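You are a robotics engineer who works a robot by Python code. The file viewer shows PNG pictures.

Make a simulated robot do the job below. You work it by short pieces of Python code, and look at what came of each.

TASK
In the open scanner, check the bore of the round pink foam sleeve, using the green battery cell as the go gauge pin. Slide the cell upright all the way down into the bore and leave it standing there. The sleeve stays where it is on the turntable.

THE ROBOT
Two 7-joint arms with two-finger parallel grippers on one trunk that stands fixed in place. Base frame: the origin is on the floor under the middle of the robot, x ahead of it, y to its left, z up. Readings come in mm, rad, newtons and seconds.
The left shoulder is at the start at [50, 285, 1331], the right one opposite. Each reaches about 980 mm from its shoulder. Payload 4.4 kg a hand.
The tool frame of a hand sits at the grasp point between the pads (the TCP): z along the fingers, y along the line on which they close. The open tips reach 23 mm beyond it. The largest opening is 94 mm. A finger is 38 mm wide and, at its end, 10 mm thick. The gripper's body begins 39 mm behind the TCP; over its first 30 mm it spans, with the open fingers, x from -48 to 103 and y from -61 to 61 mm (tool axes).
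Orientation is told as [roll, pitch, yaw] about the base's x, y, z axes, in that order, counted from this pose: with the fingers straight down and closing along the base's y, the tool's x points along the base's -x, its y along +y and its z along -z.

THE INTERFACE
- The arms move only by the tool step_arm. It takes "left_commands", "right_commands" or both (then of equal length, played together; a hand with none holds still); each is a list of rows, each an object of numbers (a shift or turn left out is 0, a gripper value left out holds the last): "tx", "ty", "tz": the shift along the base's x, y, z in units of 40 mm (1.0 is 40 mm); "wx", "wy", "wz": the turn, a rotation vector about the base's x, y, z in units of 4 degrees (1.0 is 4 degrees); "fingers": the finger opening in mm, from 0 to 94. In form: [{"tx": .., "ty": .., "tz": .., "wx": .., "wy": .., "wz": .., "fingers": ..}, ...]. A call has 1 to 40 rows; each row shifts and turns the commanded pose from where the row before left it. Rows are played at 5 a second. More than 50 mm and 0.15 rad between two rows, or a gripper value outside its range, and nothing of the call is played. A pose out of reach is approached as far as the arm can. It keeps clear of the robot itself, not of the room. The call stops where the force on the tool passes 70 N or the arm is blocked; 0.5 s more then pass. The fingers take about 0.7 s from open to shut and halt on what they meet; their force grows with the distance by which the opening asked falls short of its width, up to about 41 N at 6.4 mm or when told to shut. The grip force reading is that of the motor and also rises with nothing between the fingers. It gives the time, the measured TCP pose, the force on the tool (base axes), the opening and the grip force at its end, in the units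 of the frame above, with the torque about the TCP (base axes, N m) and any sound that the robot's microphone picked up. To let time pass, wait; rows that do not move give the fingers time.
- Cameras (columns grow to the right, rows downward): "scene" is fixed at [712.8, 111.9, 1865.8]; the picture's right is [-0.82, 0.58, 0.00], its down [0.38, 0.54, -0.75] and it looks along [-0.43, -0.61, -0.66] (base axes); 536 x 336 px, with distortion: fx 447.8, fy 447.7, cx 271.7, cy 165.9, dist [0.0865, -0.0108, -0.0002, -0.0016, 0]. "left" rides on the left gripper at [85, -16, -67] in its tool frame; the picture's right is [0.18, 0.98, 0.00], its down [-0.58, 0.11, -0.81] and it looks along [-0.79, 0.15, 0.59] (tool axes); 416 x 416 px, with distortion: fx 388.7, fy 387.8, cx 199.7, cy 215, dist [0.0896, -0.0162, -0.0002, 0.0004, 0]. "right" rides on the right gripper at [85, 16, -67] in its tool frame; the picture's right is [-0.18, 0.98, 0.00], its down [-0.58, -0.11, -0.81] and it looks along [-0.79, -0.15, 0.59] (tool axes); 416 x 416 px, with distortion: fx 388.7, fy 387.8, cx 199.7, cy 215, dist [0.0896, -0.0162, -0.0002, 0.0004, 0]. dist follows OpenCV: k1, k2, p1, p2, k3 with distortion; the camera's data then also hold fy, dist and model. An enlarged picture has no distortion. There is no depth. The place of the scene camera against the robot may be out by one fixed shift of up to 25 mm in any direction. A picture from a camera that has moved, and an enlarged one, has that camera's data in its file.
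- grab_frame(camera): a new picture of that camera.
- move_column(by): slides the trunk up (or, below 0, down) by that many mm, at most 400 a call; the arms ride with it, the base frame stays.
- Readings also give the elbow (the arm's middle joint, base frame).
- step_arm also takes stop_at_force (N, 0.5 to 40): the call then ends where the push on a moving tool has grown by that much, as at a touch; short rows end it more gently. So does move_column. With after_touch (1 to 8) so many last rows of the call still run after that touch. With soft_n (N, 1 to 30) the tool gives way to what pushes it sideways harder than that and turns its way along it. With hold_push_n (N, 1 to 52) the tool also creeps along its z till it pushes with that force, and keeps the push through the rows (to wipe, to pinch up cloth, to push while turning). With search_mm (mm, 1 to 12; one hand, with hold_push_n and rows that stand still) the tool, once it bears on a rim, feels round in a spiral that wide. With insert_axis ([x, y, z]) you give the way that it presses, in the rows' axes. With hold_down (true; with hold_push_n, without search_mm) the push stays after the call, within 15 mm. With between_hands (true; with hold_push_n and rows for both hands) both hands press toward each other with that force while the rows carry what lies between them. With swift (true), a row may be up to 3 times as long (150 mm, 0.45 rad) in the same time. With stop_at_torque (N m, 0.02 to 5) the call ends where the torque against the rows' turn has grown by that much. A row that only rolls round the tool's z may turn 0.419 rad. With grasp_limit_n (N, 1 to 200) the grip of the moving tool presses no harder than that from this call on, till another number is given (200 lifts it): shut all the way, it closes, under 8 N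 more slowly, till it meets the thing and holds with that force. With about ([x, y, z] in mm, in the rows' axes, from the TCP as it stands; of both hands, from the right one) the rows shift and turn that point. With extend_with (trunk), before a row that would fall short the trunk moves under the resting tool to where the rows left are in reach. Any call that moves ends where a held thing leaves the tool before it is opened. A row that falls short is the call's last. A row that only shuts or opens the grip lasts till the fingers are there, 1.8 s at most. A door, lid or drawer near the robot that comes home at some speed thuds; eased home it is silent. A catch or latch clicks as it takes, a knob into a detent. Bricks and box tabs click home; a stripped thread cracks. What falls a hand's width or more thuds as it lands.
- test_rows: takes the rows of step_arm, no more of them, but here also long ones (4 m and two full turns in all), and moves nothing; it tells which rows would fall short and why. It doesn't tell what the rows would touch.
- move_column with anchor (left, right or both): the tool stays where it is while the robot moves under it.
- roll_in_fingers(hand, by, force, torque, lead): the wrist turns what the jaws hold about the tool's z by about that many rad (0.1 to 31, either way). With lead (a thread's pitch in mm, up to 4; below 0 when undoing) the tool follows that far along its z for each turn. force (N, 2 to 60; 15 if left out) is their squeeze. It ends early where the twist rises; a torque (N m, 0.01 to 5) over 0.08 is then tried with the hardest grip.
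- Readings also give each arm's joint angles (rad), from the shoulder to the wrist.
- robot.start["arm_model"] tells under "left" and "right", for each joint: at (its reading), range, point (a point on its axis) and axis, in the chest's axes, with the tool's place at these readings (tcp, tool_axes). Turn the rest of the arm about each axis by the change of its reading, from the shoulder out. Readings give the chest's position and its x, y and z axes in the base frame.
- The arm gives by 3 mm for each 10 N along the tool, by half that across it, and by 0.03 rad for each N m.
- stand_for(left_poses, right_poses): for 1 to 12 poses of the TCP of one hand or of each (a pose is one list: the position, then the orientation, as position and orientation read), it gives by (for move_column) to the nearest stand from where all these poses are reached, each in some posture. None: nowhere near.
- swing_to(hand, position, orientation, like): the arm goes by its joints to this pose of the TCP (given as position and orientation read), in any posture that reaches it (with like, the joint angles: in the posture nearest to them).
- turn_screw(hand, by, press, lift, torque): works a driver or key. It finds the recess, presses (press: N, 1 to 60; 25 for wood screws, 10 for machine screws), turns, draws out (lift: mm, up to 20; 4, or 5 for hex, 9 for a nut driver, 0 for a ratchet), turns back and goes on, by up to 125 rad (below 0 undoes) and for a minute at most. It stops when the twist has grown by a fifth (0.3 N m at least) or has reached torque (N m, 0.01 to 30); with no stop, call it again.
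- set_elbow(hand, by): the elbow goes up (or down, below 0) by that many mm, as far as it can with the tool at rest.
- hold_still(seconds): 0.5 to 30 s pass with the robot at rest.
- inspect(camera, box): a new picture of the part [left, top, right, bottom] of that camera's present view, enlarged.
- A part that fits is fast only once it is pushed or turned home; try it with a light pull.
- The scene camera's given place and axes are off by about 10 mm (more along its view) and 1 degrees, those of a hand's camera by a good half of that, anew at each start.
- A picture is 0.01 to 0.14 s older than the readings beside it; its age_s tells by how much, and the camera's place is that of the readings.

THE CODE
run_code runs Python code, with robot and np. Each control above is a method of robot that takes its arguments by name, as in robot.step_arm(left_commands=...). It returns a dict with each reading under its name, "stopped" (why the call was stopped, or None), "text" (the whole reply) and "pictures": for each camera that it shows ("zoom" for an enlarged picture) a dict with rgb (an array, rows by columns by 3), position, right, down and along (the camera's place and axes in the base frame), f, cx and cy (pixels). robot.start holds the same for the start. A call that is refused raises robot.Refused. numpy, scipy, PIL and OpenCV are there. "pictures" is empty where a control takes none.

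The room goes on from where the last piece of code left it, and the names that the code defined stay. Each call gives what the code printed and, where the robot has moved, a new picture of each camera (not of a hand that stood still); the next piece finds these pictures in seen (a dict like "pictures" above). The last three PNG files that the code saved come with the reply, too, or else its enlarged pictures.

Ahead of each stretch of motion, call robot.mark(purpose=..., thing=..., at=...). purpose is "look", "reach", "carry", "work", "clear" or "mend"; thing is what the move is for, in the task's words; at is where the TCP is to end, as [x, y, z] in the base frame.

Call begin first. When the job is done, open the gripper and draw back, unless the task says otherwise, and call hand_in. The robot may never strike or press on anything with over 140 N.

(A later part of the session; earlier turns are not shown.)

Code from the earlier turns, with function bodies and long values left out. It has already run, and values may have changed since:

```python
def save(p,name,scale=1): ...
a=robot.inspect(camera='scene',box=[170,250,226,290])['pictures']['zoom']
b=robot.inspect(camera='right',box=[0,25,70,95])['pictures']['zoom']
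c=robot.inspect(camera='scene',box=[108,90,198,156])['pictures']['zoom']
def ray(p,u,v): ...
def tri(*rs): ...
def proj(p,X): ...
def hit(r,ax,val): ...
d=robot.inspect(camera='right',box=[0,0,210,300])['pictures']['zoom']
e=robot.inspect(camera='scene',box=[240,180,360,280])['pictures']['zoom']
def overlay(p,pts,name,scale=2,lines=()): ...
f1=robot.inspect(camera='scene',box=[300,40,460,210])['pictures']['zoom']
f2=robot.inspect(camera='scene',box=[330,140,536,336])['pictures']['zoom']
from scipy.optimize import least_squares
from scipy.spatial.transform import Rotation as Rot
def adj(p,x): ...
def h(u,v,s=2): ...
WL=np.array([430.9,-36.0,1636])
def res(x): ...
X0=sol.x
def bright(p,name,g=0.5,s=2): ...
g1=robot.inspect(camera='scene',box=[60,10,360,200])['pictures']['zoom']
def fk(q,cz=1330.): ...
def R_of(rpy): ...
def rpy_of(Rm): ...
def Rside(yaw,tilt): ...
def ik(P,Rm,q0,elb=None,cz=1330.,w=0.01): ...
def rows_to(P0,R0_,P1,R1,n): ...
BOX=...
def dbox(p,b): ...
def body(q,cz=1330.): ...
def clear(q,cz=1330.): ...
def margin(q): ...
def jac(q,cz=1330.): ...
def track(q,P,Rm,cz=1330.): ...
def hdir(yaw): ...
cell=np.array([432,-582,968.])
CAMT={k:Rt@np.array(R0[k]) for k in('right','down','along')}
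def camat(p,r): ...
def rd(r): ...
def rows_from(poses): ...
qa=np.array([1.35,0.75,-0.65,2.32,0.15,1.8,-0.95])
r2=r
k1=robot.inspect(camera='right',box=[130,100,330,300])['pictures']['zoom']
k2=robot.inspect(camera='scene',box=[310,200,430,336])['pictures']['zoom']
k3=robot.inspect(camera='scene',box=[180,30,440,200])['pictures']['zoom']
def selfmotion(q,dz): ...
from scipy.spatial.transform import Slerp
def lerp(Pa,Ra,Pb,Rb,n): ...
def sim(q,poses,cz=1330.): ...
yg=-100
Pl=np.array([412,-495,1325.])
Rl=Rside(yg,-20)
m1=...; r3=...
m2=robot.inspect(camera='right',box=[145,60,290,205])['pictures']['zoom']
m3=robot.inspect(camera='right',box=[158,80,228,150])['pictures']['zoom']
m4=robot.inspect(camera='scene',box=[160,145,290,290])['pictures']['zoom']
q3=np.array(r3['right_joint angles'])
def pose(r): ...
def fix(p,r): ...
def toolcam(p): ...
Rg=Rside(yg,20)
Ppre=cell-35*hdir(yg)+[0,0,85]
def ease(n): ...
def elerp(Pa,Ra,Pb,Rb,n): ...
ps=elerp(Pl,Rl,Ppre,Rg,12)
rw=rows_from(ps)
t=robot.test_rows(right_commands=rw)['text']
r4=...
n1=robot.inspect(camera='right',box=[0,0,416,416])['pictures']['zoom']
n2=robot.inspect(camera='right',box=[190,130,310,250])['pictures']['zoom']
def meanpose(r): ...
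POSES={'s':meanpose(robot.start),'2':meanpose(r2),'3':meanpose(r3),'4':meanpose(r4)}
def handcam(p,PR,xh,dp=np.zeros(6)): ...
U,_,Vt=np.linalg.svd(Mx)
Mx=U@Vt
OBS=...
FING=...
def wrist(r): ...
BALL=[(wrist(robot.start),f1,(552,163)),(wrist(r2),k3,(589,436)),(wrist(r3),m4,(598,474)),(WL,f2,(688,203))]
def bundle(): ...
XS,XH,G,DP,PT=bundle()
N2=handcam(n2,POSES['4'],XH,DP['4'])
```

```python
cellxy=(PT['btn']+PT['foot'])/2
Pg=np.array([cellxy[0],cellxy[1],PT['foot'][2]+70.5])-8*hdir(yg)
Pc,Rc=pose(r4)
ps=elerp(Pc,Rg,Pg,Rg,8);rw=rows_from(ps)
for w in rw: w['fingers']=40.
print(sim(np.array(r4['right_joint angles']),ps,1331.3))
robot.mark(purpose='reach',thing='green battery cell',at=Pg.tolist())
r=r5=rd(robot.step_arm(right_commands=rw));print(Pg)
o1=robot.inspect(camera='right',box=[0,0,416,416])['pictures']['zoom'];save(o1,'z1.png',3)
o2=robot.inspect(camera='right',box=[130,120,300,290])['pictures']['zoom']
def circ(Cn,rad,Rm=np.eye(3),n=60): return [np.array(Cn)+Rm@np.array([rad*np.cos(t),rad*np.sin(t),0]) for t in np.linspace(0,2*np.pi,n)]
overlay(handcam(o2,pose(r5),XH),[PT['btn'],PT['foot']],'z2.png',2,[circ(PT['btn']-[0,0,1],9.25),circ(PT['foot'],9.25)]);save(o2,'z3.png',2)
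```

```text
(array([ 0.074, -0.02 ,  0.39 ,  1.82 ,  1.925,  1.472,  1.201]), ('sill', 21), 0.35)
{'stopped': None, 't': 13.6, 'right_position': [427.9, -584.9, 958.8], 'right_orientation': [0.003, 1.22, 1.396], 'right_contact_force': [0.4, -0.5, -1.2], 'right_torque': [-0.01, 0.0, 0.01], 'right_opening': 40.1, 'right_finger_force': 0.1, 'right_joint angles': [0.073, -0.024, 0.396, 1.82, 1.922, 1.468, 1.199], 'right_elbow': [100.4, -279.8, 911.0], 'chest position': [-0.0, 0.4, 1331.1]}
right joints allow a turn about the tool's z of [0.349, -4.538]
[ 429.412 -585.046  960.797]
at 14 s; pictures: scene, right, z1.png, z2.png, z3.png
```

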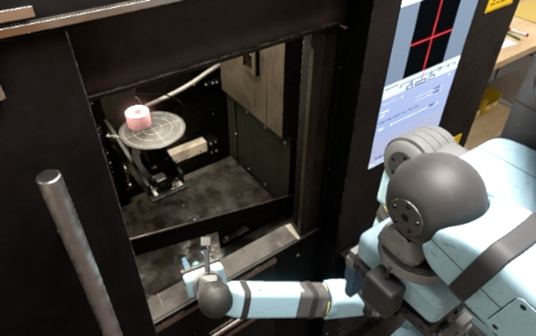

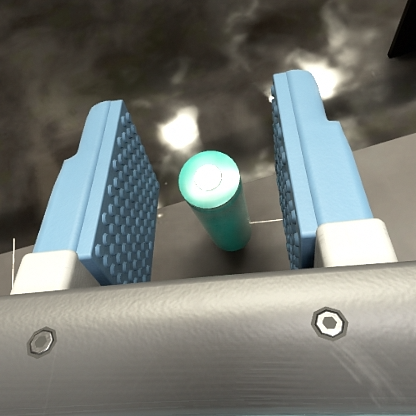

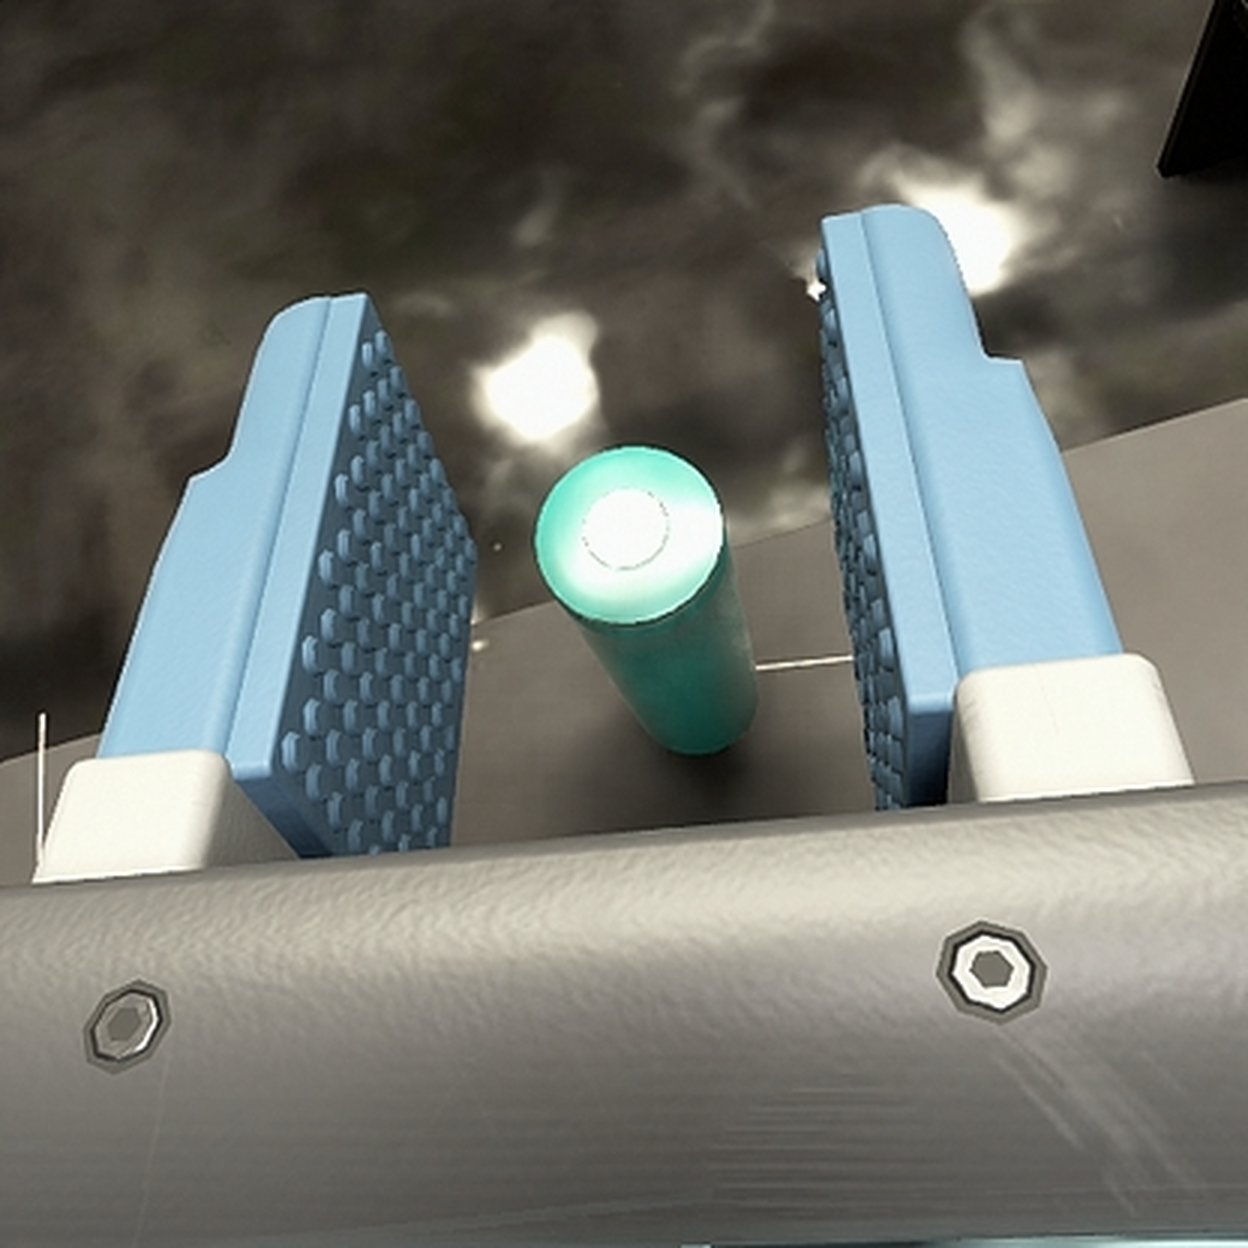

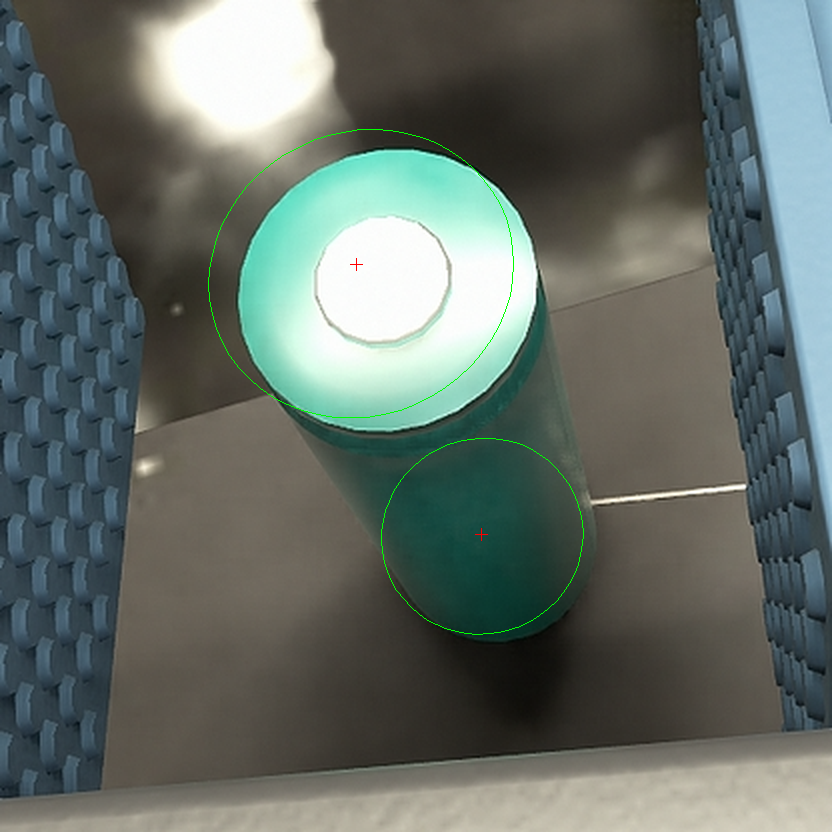

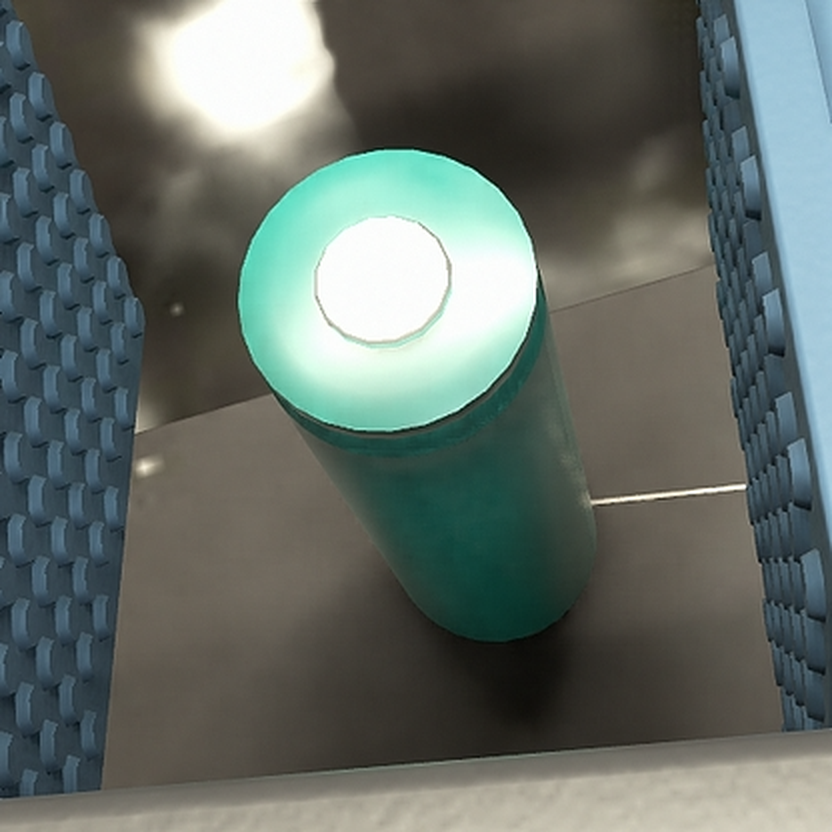

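```python
def fkr(r):
    p,R_,_=fk(np.array(r['right_joint angles']),0.);Ax=np.array(r['chest axes']).T
    return Ax@p+np.array(r['chest position']),Ax@R_
for rr,cmd in((r2,fk(qa)[0]),(r3,Pl),(r4,Ppre),(r5,Ppre+Pg-Pc)): print(pose(rr)[0]-cmd,fkr(rr)[0]-cmd,Rot.from_matrix(fkr(rr)[1]@pose(rr)[1].T).as_rotvec())
def meanpose(r):
    P_,R_=pose(r);p2,R2=fkr(r);return 0.4*P_+0.6*p2,Rot.from_matrix([R_,R2]).mean().as_matrix()
POSES={k:meanpose(v) for k,v in(('s',robot.start),('2',r2),('3',r3),('4',r4),('5',r5))}
OBS+=[('btn',o2,'5',(383,279)),('foot',o2,'5',(496,543)),('speck',o2,'5',(146,466))]
FING+=[(o1,40.1,-1,1,1,(366,293),1),(o1,40.1,1,1,1,(822,219),1),(o1,40.1,-1,-1,1,(477,549),1.5),(o1,40.1,-1,1,0,(270,772),1.5),(o1,40.1,1,1,0,(909,708),1.5)]
XS,XH,G,DP,PT=bundle()
P5=POSES['5'][0]+DP['5'][:3];R5=Rot.from_rotvec(DP['5'][3:]).as_matrix()@POSES['5'][1]
print('in tool btn',R5.T@(PT['btn']-P5),'foot',R5.T@(PT['foot']-P5),'TCP above foot',P5[2]-PT['foot'][2],R5[:,1])
```

```text
[0.708 1.169 0.085] [0.576 1.127 0.894] [ 0.001 -0.001  0.001]
[ 1.5 -0.8  1.2] [ 1.041 -0.412  0.795] [-0.001 -0.001  0.002]
[0.422 1.032 1.6  ] [0.321 1.432 1.588] [ 0.002 -0.001 -0.002]
[-1.089  1.178 -0.397] [-1.198  0.702  0.586] [-0.002  0.002  0.001]
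cost 28.50650862837758 73 max 1.8901501567195247
scene [-18.674 -13.225  28.081  -0.008   0.016  -0.008]
hand [-3.871 -1.639 -2.283  0.006  0.015  0.008] [0.573 0.184 0.707 0.002 0.002 0.002]
finger [ 18.355  22.926 -28.42    0.794]
+x [ 455.729 -861.187 1201.134] [0.809 3.207 1.819]
-x [ 306.859 -861.68  1201.053] [1.304 3.689 1.875]
bore [ 399.335 -898.689 1240.097] [0.853 3.494 1.558]
btn [ 427.194 -592.44   955.031] [0.35  0.852 1.373]
ctr [ 381.052 -862.505 1201.098] [0.94  3.453 1.84 ]
foot [ 427.249 -592.526  889.911] [0.407 0.867 1.617]
front [ 381.27  -787.985 1201.098] [0.854 3.072 1.854]
kp [  11.057 -479.163  808.649] [3.883 3.449 8.211]
scr [ 385.662 -588.1    889.905] [0.463 0.891 1.636]
speck [ 457.861 -609.529  889.924] [0.449 0.951 1.616]
in tool btn [-1.82  -0.137  8.251] foot [-62.972  -0.317  30.636] TCP above foot 69.65766869598599 [-0.984  0.176  0.002]
at 14 s; pictures: none, as the robot has not moved
```

```python
r=r6=rd(robot.step_arm(right_commands=[dict(fingers=0)],grasp_limit_n=30))
p2=robot.inspect(camera='right',box=[130,120,300,290])['pictures']['zoom']
cb=R5.T@(PT['btn']-P5);cf=R5.T@(PT['foot']-P5)
overlay(adj(toolcam(p2),XH),[cb,cf],'z2.png',2,[circ(cb+(cf-cb)/65,9.2,R5.T),circ(cf,9.2,R5.T)])
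```

```text
{'stopped': None, 't': 15.4, 'right_position': [428.1, -585.4, 959.1], 'right_orientation': [0.003, 1.22, 1.396], 'right_contact_force': [0.2, 0.3, -0.1], 'right_mean force': [0.01, 0.04, -0.24], 'right_torque': [0.04, 0.01, 0.0], 'right_opening': 16.9, 'right_finger_force': 24.5, 'right_joint angles': [0.075, -0.026, 0.396, 1.82, 1.92, 1.47, 1.199], 'right_elbow': [99.9, -281.5, 914.3], 'chest position': [-0.0, 0.5, 1331.1]}
right joints allow a turn about the tool's z of [0.349, -4.538]
at 15 s; pictures: scene, right, z2.png
```

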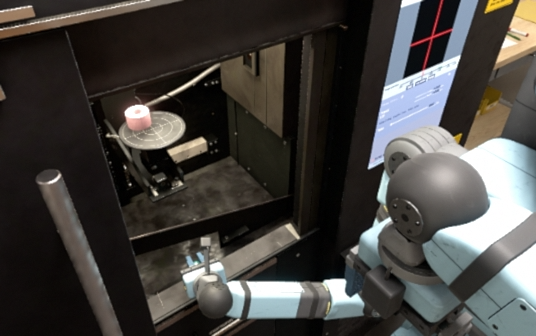

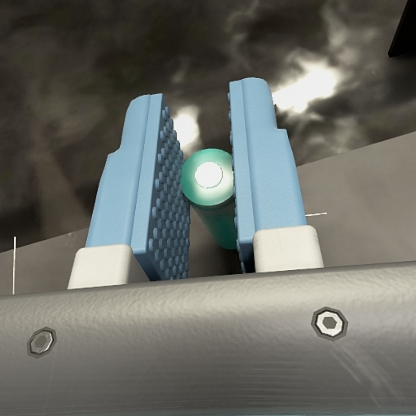

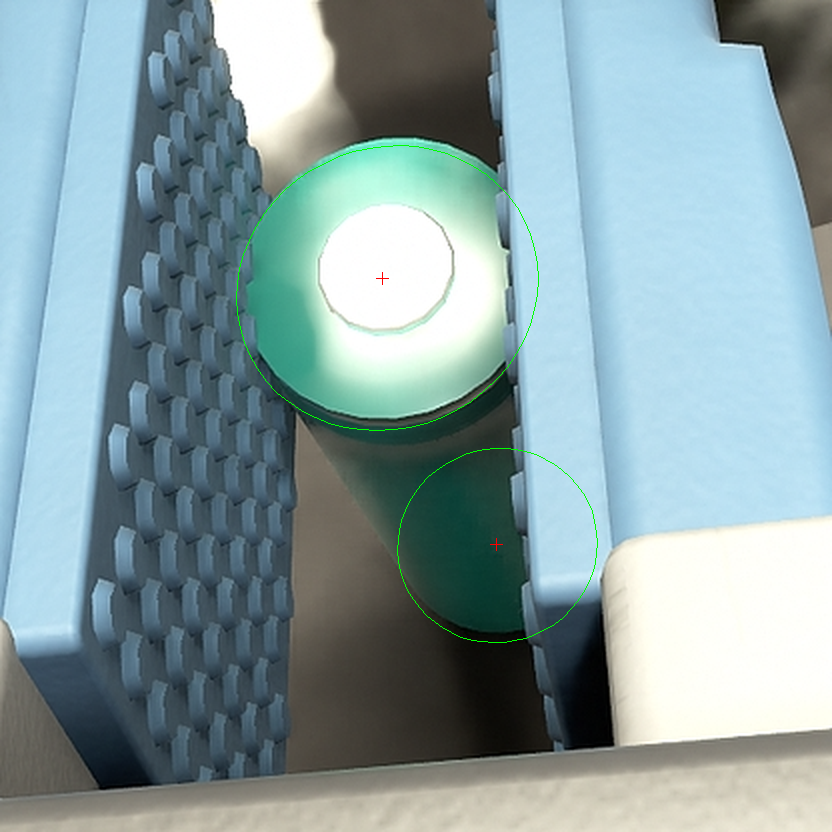

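```python
M1=handcam(m1,POSES['3'],XH,DP['3'])
print('motor face',tri(ray(M1,*h(428,512)),ray(adj(g1,XS),*h(365,607))))
print('jamb',[hit(ray(adj(e,XS),*h(*uv)),2,890) for uv in((490,285),(522,315),(535,380),(660,315))])
print('plate top',tri(ray(M1,*h(436,212)),ray(adj(c,XS),*h(358,42))))
BOX['sill']=([-600,-620,0],[1300,-530,892]);BOX['stage']=([320,-1100,960],[450,-745,1100]);BOX['tt']=([293,-950,1100],[470,-773,1201]);BOX['keypad']=([-500,-480,700],[20,-240,830])
from scipy.special import comb
def bez(Cp,s): n=len(Cp)-1;return sum(comb(n,i)*s**i*(1-s)**(n-i)*np.array(Cp[i],float) for i in range(n+1))
yi=-84;Ri=Rside(yi,20)
B=PT['bore'];P6=meanpose(r6)[0]
Pv=B-(8.7+65)*hdir(yi)+[0,0,69.7+20]
Cp=[P6,P6+[0,0,200],[420,-600,1340],[400,-700,1345],Pv]
ss=np.linspace(0,1,400);pp=np.array([bez(Cp,s) for s in ss]);L=np.r_[0,np.cumsum(np.linalg.norm(np.diff(pp,axis=0),axis=1))]
n=20;s_=np.linspace(0,1,n+1);ee=0.25*s_+0.75*(3*s_**2-2*s_**3)
ps=[(bez(Cp,np.interp(e_*L[-1],L,ss)),Rside(yg+(yi-yg)*np.clip((e_-0.05)/0.95,0,1),20)) for e_ in ee]
q=np.array(r6['right_joint angles'])
for i,(p,r_) in enumerate(ps):
    q=track(q,p,r_,1331.1)
    if i%2==0: print(p.round(),fk(q,1331)[2][3].round(),clear(q,1331),round(margin(q),2))
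Pi=B-8.7*hdir(yi)+[0,0,69.7+5]
for P in(Pi,Pi-[0,0,45]):
    q=track(q,P,Ri,1331.1);print(P.round(),q,fk(q,1331)[2][3].round(),clear(q,1331),round(margin(q),2))
print(proj(handcam(m1,(Pv,Ri),XH),B));rw=rows_from(ps);print(L[-1],robot.test_rows(right_commands=rw)['text'])
```

```text
motor face (array([ 413.809, -769.748, 1091.692]), [0.03901647007305519, 0.0390164700732736])
jamb [array([ 100.215, -604.792,  890.   ]), array([  99.58 , -582.262,  890.   ]), array([ 118.373, -549.226,  890.   ]), array([  49.169, -546.575,  890.   ])]
plate top (array([  344.452, -1090.007,  1171.226]), [9.429783763627041, 9.429783763626912])
[ 428. -585.  960.] [  99. -282.  913.] ('sill', 35) 0.38
[ 428. -585.  984.] [ 106. -284.  914.] ('sill', 59) 0.38
[ 428. -586. 1028.] [ 117. -290.  916.] ('keypad', 72) 0.39
[ 427. -589. 1086.] [ 140. -302.  921.] ('door', 75) 0.42
[ 425. -596. 1154.] [ 175. -322.  931.] ('door', 79) 0.39
[ 420. -612. 1224.] [ 221. -353.  953.] ('door', 85) 0.34
[ 414. -646. 1288.] [ 263. -394.  986.] ('panel', 89) 0.34
[ 405. -701. 1325.] [ 282. -436. 1015.] ('header', 71) 0.36
[ 398. -757. 1334.] [ 281. -466. 1030.] ('panel', 70) 0.44
[ 393. -801. 1332.] [ 275. -485. 1038.] ('panel', 62) 0.37
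[ 392. -825. 1330.] [ 272. -495. 1042.] ('panel', 58) 0.33
[ 398. -890. 1315.] [0.625 0.557 0.796 1.726 2.581 1.337 0.217] [ 265. -519. 1056.] ('panel', 50) 0.28
[ 398. -890. 1270.] [0.554 0.503 0.838 1.73  2.58  1.27  0.256] [ 251. -501. 1031.] ('tt', 34) 0.28
[226.629 121.013]
534.1602688372793 every row is in reach
at 15 s; pictures: scene
```

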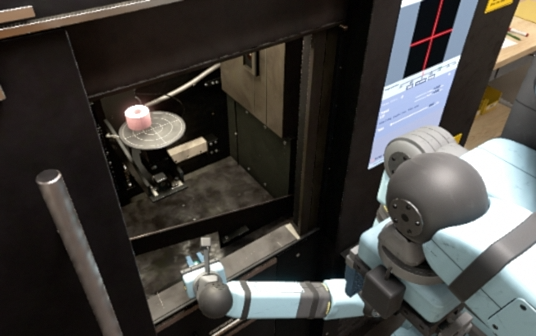

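```python
robot.mark(purpose='carry',thing='green battery cell',at=(Pi-[0,0,44]).tolist())
r=r7=rd(robot.step_arm(right_commands=rw));print(Pv,meanpose(r7)[0])
s1=robot.inspect(camera='right',box=[0,0,416,416])['pictures']['zoom'];save(s1,'z1.png',3)
s2=robot.inspect(camera='right',box=[140,45,310,215])['pictures']['zoom'];save(s2,'z2.png',2)
s3=robot.inspect(camera='scene',box=[108,90,198,156])['pictures']['zoom'];save(s3,'z3.png',2)
```

```text
{'stopped': None, 't': 19.9, 'right_position': [390.2, -826.4, 1331.2], 'right_orientation': [-0.011, 1.224, 1.662], 'right_contact_force': [-0.4, -0.4, -0.6], 'right_torque': [0.01, 0.02, -0.01], 'right_opening': 16.9, 'right_finger_force': 25.0, 'right_joint angles': [0.613, 0.496, 0.747, 1.897, 2.536, 1.463, 0.192], 'right_elbow': [271.6, -496.9, 1042.8], 'chest position': [-0.0, 0.5, 1331.2]}
right joints allow a turn about the tool's z of [4.712, -3.491]
[ 391.632 -825.392 1329.797] [ 390.582 -826.215 1330.735]
at 20 s; pictures: scene, right, z1.png, z2.png, z3.png
```

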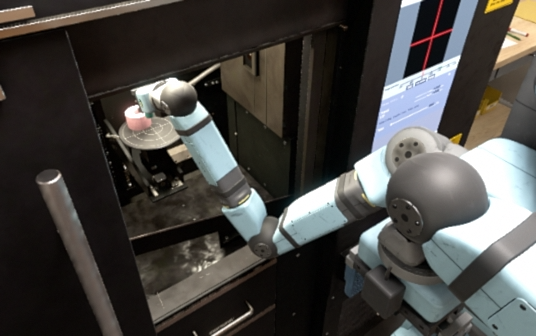

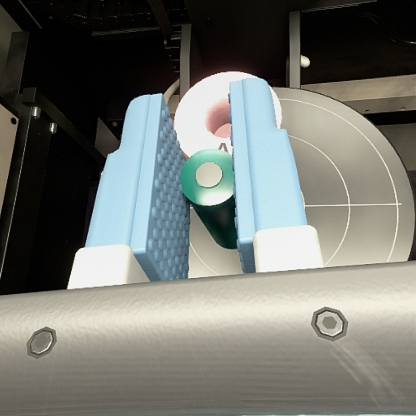

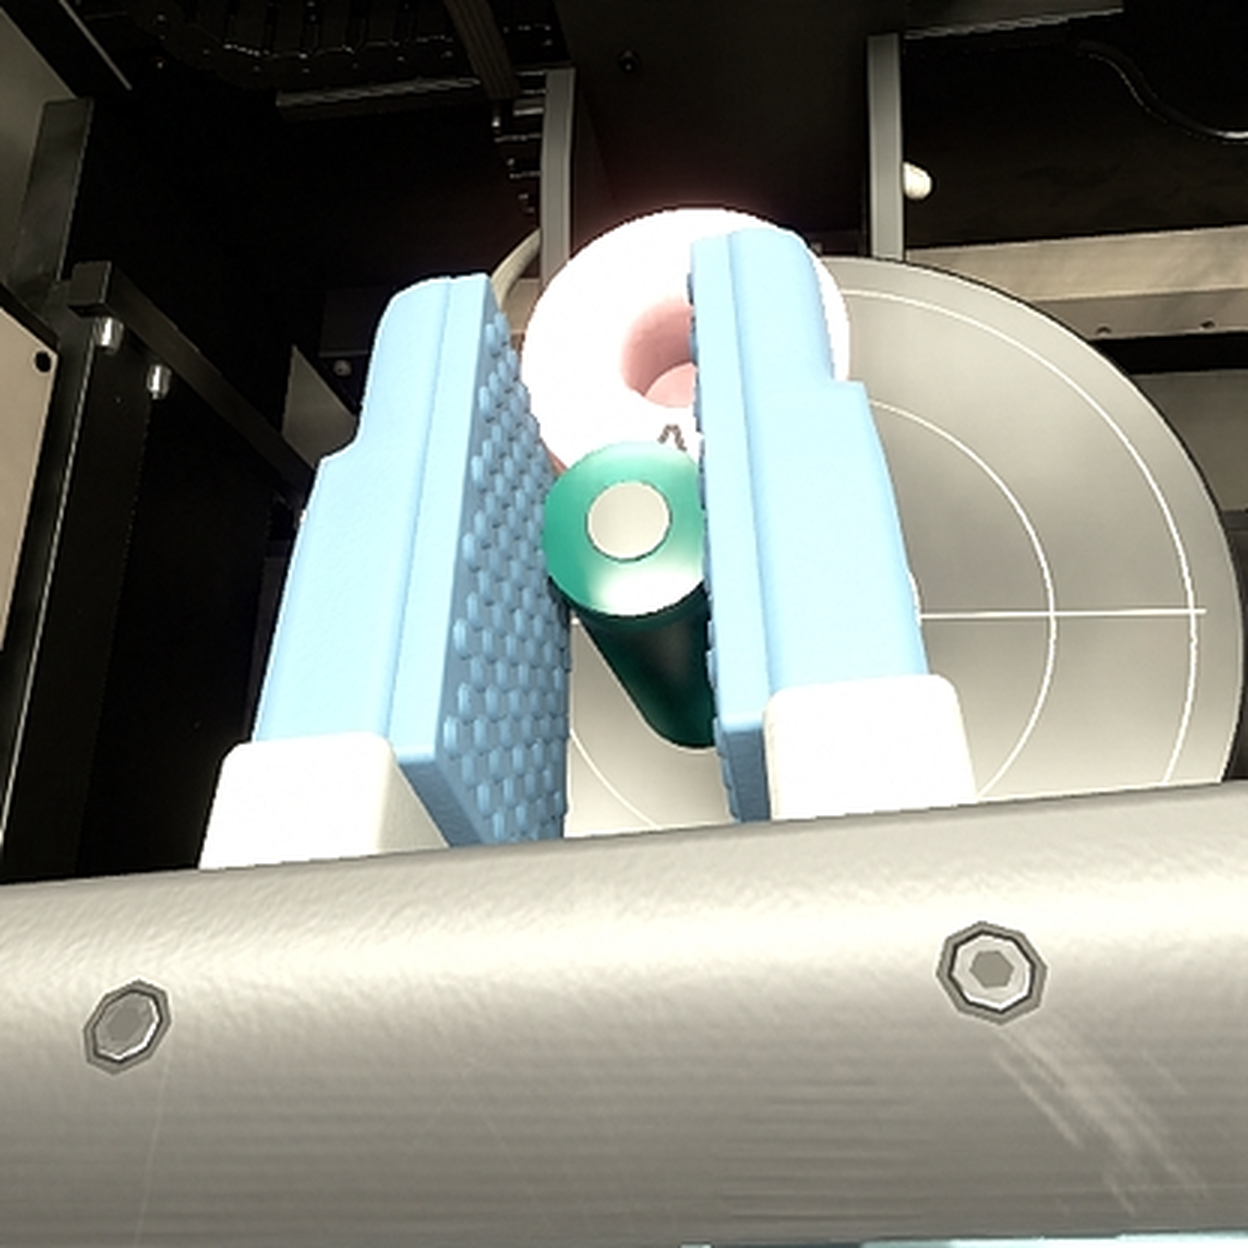

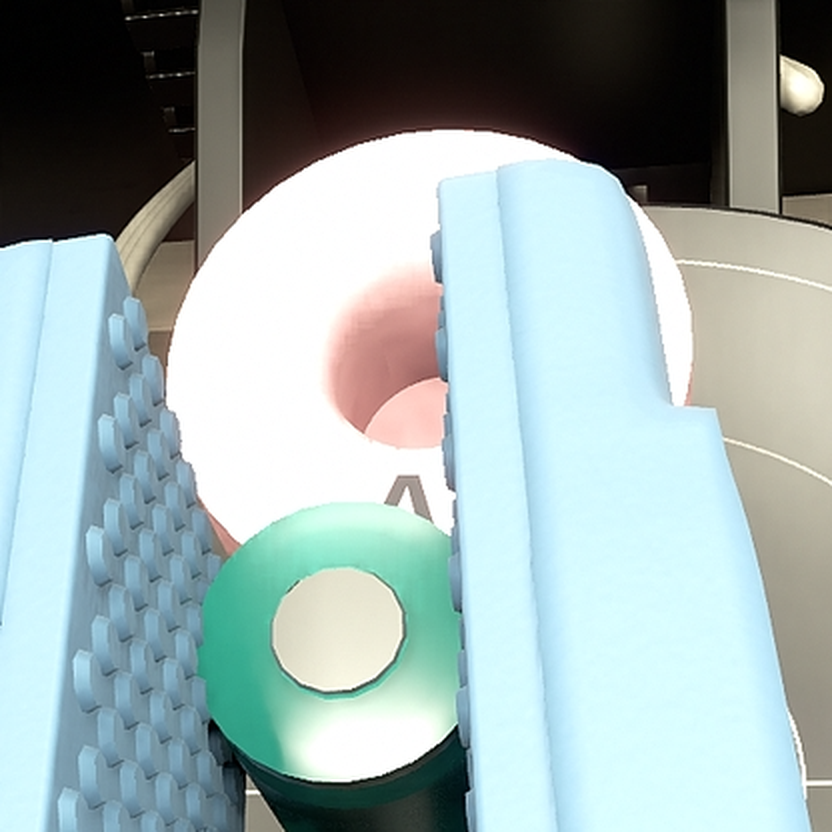

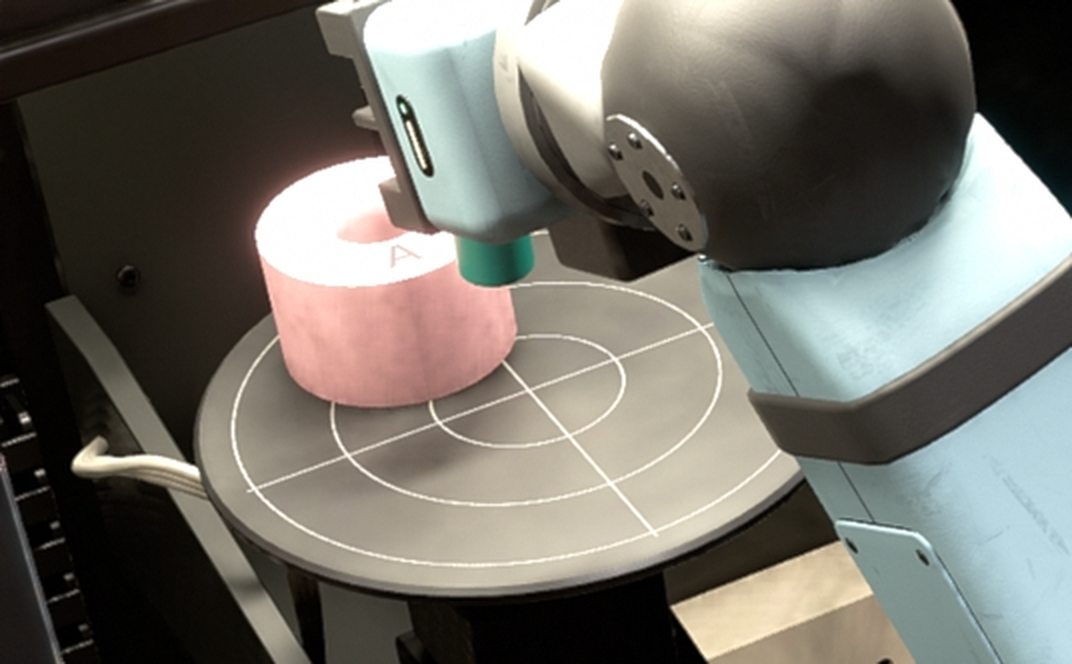

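```python
POSES['7']=meanpose(r7)
from scipy.ndimage import map_coordinates
def fitcirc(cm,uvs,z,s=2,r0=None):
    P=np.array([hit(ray(cm,*h(*uv,s)),2,z)[:2] for uv in uvs])
    so=least_squares(lambda x:np.linalg.norm(P-x[:2],axis=1)-(x[2] if r0 is None else r0),np.r_[B[:2],20]);return so.x,np.abs(so.fun).max()
rim7=[(167,385),(200,257),(300,165),(450,129),(560,150),(693,330),(667,235),(200,505),(235,543)]
S2=handcam(s2,POSES['7'],XH)
x,e_=fitcirc(S2,rim7,1240);print(x,e_)
uv=(proj(S2,[x[0],x[1],1240])+.5)*2
OBS+=[('bore',s2,'7',tuple(uv)),('-x',s1,'7',(1193*2/3,611*2/3)),('tt50',s1,'7',(1053*2/3,614*2/3)),('tt50',c,None,(702,327)),('tt50',m2,'3',(624,391))]
XS,XH,G,DP,PT=bundle()
B=PT['bore'];S2=handcam(s2,POSES['7'],XH,DP['7'])
print('outer',fitcirc(S2,rim7,B[2]))
print('inner radii',[np.linalg.norm(hit(ray(S2,*h(*u_)),2,B[2])-B) for u_ in((400,449),(365,437),(335,405),(440,445),(323,360),(425,262))])
for dz in(24,27,30,33,36): print(dz,[round(np.linalg.norm((hit(ray(S2,*h(*u_)),2,B[2]-dz)-B)[:2]),2) for u_ in((365,432),(395,394),(440,378))])
# held cell in the tool frame
s4=robot.inspect(camera='right',box=[130,120,300,290])['pictures']['zoom'];T4=adj(toolcam(s4),XH)
P5=POSES['5'][0]+DP['5'][:3];R5=Rot.from_rotvec(DP['5'][3:]).as_matrix()@POSES['5'][1]
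cb=R5.T@(PT['btn']-P5);cf=R5.T@(PT['foot']-P5);up=R5.T@[0,0,1]
o,dd=ray(adj(toolcam(s2),XH),*h(338,630));cb2=o+dd*((cb-o)@up)/(dd@up);cf2=cf+cb2-cb;print(cb,cb2,cf2)
overlay(T4,[cb2,cf2],'z1.png',2,[circ(cf2,9.2,R5.T)])
P7=POSES['7'][0]+DP['7'][:3];R7=Rot.from_rotvec(DP['7'][3:]).as_matrix()@POSES['7'][1]
print('cell foot',P7+R7@cf2,'axis',R7@up)
overlay(adj(s3,XS),[B],'z2.png',2,[circ(P7+R7@cf2,9.2),circ(B,29),circ(B,11)])
overlay(S2,[B],'z3.png',2,[circ(B,29),circ(B,11),circ(B-[0,0,30],10.3)])
```

```text
[ 398.636 -903.193   30.122] 0.4877152348201328
cost 33.91012516389323 81 max 1.9307761666271352
scene [-16.462 -11.573  29.208  -0.009   0.017  -0.008]
hand [-4.064 -1.687 -2.072  0.006  0.015  0.008] [0.53  0.175 0.677 0.001 0.002 0.002]
finger [ 18.317  22.965 -28.287   0.729]
+x [ 455.648 -864.1   1200.103] [0.59  1.25  0.867]
-x [ 305.875 -864.767 1200.038] [0.653 0.96  0.853]
bore [ 398.847 -903.699 1238.752] [0.506 0.859 0.842]
btn [ 427.225 -592.648  954.914] [0.346 0.808 1.315]
ctr [ 380.558 -865.551 1200.076] [0.625 1.228 0.84 ]
foot [ 427.264 -592.747  889.796] [0.404 0.815 1.545]
front [ 380.792 -790.628 1200.057] [0.558 1.187 0.878]
kp [  11.435 -478.175  811.013] [3.46  3.064 6.972]
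scr [ 385.642 -588.342  889.8  ] [0.459 0.835 1.562]
speck [ 457.874 -609.753  889.795] [0.444 0.892 1.545]
tt50 [ 331.076 -864.714 1200.109] [0.618 0.948 0.853]
outer (array([ 398.902, -903.784,   30.256]), np.float64(0.4917458605687983))
inner radii [np.float64(11.750804988982322), np.float64(11.629562749085009), np.float64(11.292167592727731), np.float64(11.524883798146334), np.float64(11.436962888776176), np.float64(12.212408418873315)]
24 [np.float64(11.06), np.float64(11.22), np.float64(10.97)]
27 [np.float64(12.19), np.float64(12.88), np.float64(12.73)]
30 [np.float64(13.44), np.float64(14.56), np.float64(14.49)]
33 [np.float64(14.78), np.float64(16.26), np.float64(16.25)]
36 [np.float64(16.19), np.float64(17.98), np.float64(18.02)]
[-1.926 -0.156  8.432] [-1.672  0.14   9.129] [-62.816  -0.025  31.528]
cell foot [ 391.784 -834.277 1260.753] axis [-0.005  0.001  1.   ]
at 20 s; pictures: z1.png, z2.png, z3.png
```

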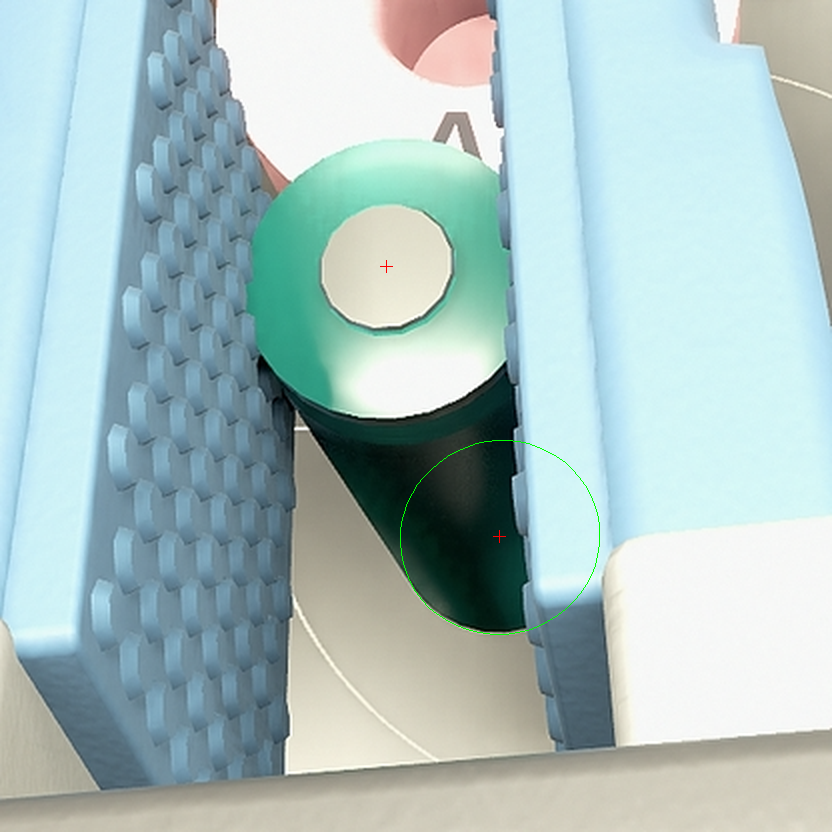

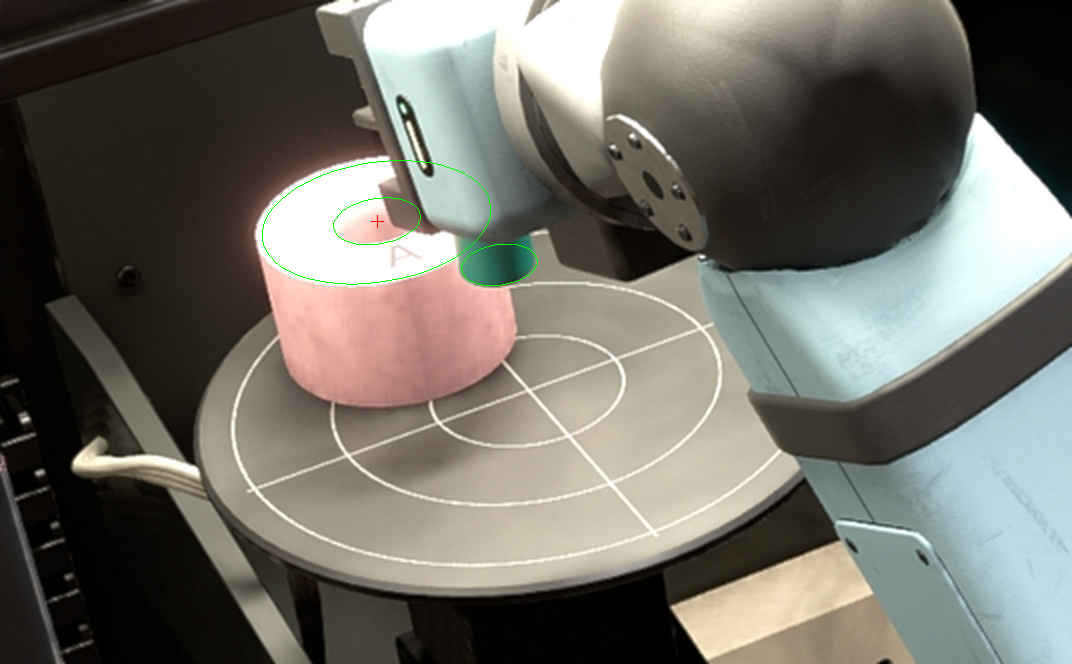

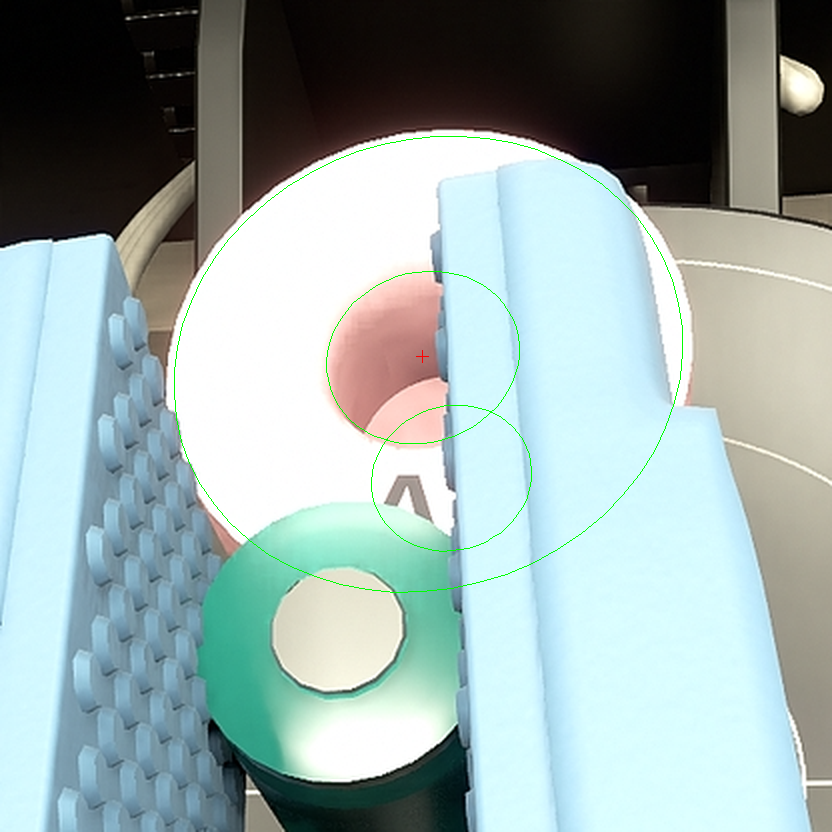

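```python
ax=R7@up;dR=Rot.from_rotvec(np.cross(ax,[0,0,1])).as_matrix()
R8=dR@R7;P8=B+[-0.3,0,5]-R8@cf2
rw=rows_from(elerp(P7,R7,P8,R8,6))
robot.mark(purpose='carry',thing='green battery cell',at=(P8-[0,0,29]).tolist())
r=r8=rd(robot.step_arm(right_commands=rw));Pm,Rm_=meanpose(r8);print(P8,Pm,'foot',Pm+Rm_@cf2,Rm_@up)
t1=robot.inspect(camera='right',box=[170,190,270,290])['pictures']['zoom'];save(t1,'z1.png',2)
overlay(handcam(t1,(Pm,Rm_),XH),[B],'z2.png',2,[circ(B,11.5),circ(Pm+Rm_@cf2,9.2),circ(B,30.2)])
t3=robot.inspect(camera='scene',box=[115,98,163,130])['pictures']['zoom'];save(t3,'z3.png',2)
```

```text
{'stopped': None, 't': 21.5, 'right_position': [398.5, -896.4, 1312.6], 'right_orientation': [0.011, 1.215, 1.682], 'right_contact_force': [-0.4, -0.3, -1.3], 'right_torque': [0.0, -0.01, 0.02], 'right_opening': 16.9, 'right_finger_force': 25.0, 'right_joint angles': [0.63, 0.565, 0.798, 1.705, 2.581, 1.33, 0.218], 'right_elbow': [267.3, -521.9, 1057.8], 'chest position': [-0.0, 0.3, 1331.3]}
right joints allow a turn about the tool's z of [4.712, -3.491]
[ 397.815 -895.637 1313.568] [ 399.008 -896.276 1313.07 ] foot [ 399.541 -903.993 1243.213] [ 0.003 -0.005  1.   ]
at 22 s; pictures: scene, right, z1.png, z2.png, z3.png
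```

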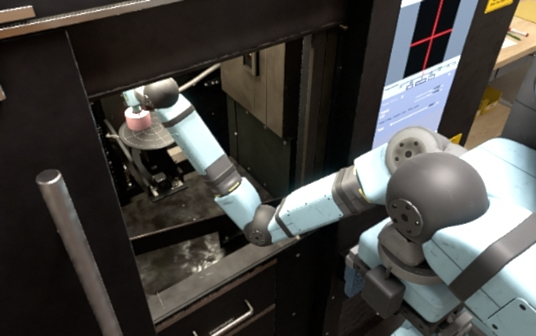

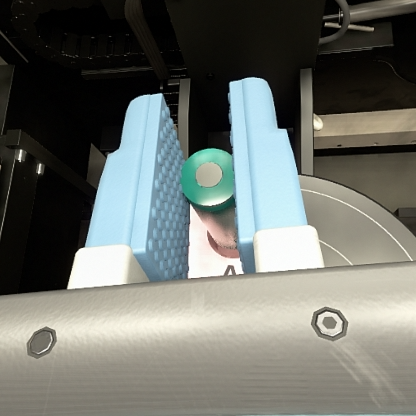

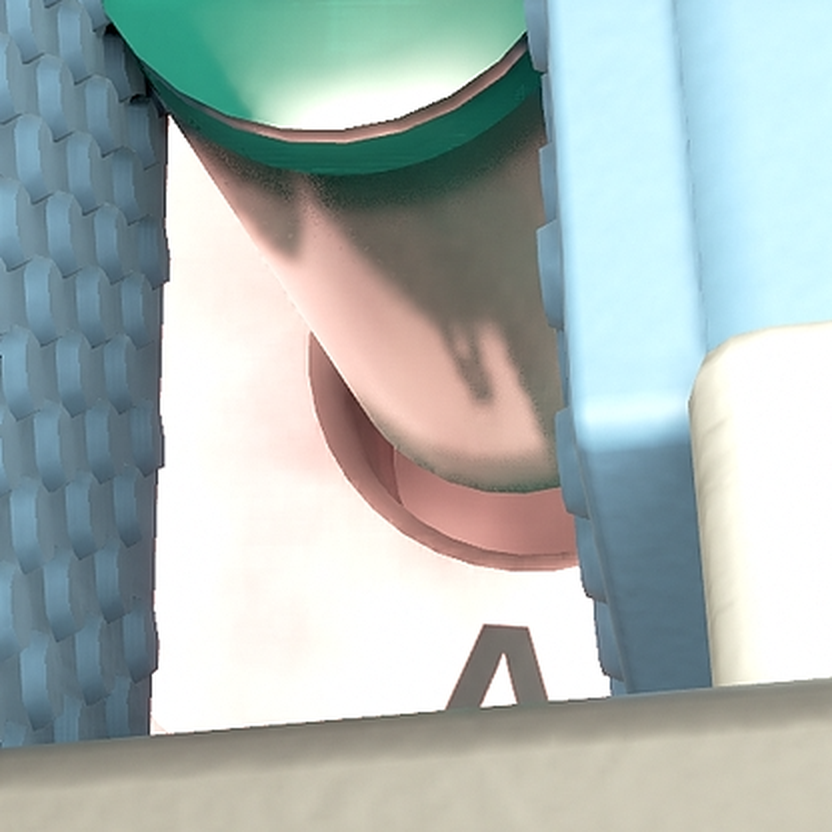

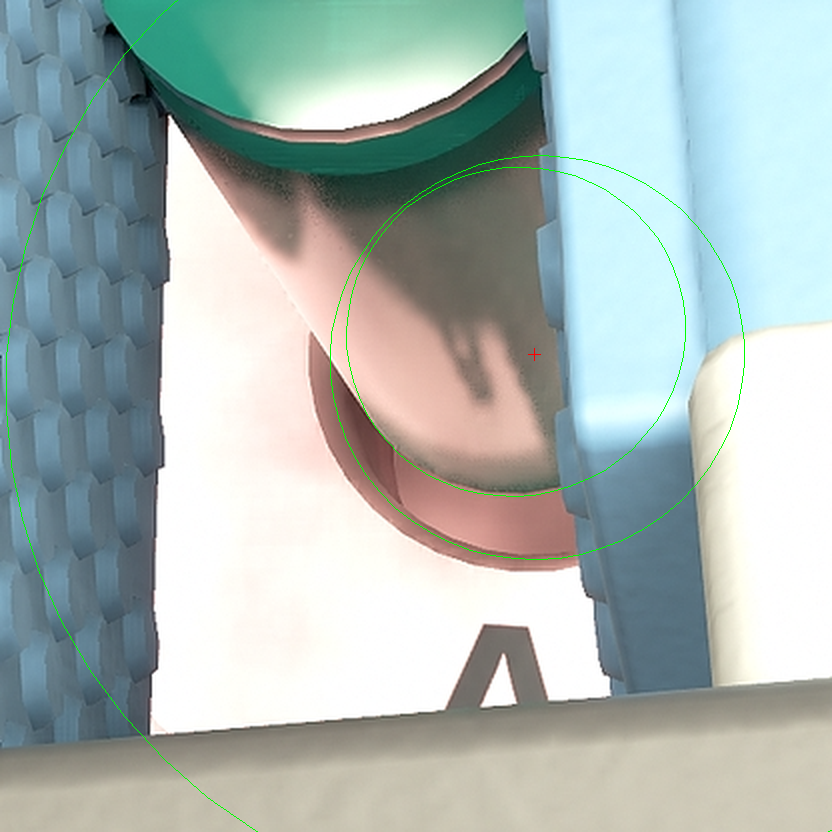

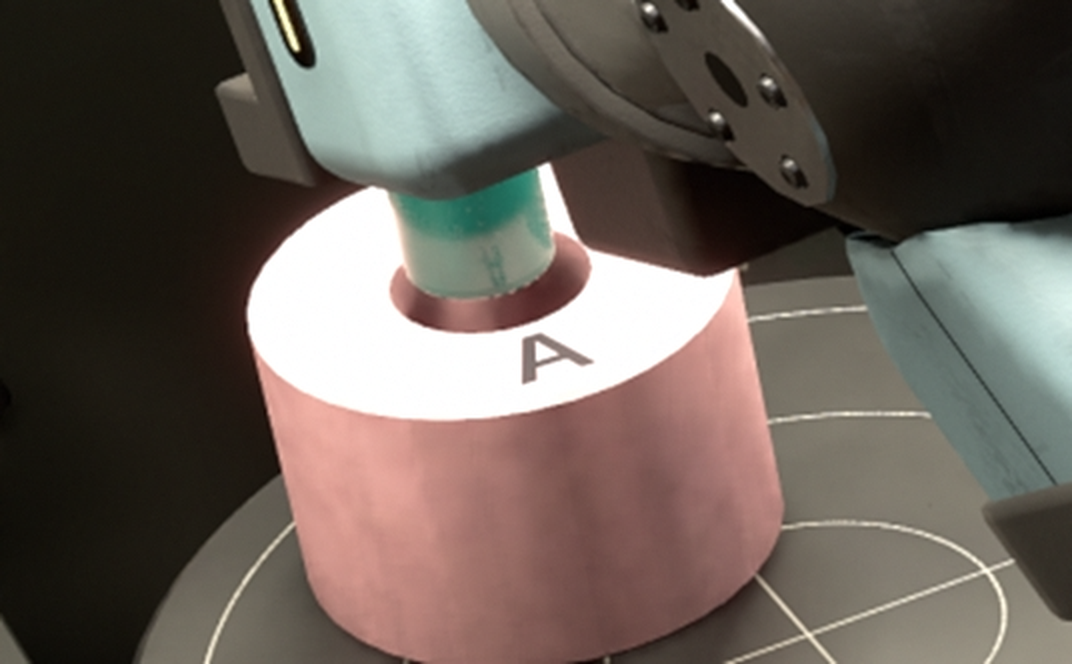

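```python
T1=handcam(t1,(Pm,Rm_),XH)
x,e_=fitcirc(T1,[(309,355),(324,440),(380,517),(460,561),(530,571),(575,566)],B[2]);foot=Pm+Rm_@cf2
off=x[:2]-foot[:2];print(x,e_,off)
assert np.linalg.norm(off)<1.3
dxy=0.5*off+0.5*np.array([-0.6,0.2])
rw=[dict(tx=dxy[0]/40,ty=dxy[1]/40,tz=-3/40)]+[dict(tz=-4/40)]*4+[dict(tz=-3/40),dict(tz=-2/40)]+[dict(tz=-0.8/40)]*16
robot.mark(purpose='carry',thing='green battery cell into the bore of the pink foam sleeve',at=(Pm-[0,0,29]).tolist())
r=r9=rd(robot.step_arm(right_commands=rw,stop_at_force=3));P9,R9=meanpose(r9);print('foot',P9+R9@cf2,R9@up,'depth',B[2]-(P9+R9@cf2)[2])
u1=robot.inspect(camera='right',box=[130,120,300,290])['pictures']['zoom'];overlay(adj(toolcam(u1),XH),[cb2],'z1.png',2)
u3=robot.inspect(camera='scene',box=[108,90,198,156])['pictures']['zoom'];save(u3,'z3.png',2)
```

```text
[ 399.276 -903.844   12.283] 0.030674291020060807 [-0.265  0.15 ]
{'stopped': "stopped in row 16 (right hand): the force on the tool changed by as much as was asked; the commanded pose now lies on the row's line, as far along as the tool got", 't': 25.2, 'right_position': [400.0, -895.2, 1285.2], 'right_orientation': [0.01, 1.221, 1.677], 'right_contact_force': [0.3, 0.3, 0.0], 'right_torque': [-0.02, -0.02, 0.03], 'right_opening': 16.9, 'right_finger_force': 25.0, 'right_joint angles': [0.579, 0.534, 0.822, 1.712, 2.581, 1.292, 0.248], 'right_elbow': [254.8, -510.9, 1042.0], 'chest position': [-0.1, 0.6, 1331.0]}
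right joints allow a turn about the tool's z of [4.712, -3.665]
stopped in row 16 (right hand) the force on the tool changed by as much as was asked; the commanded pose now lies on the row's line, as far along as the tool got
foot [ 399.855 -903.142 1215.601] [ 0.002 -0.001  1.   ] depth 23.150977034222024
at 25 s; pictures: scene, right, z1.png, z3.png
```

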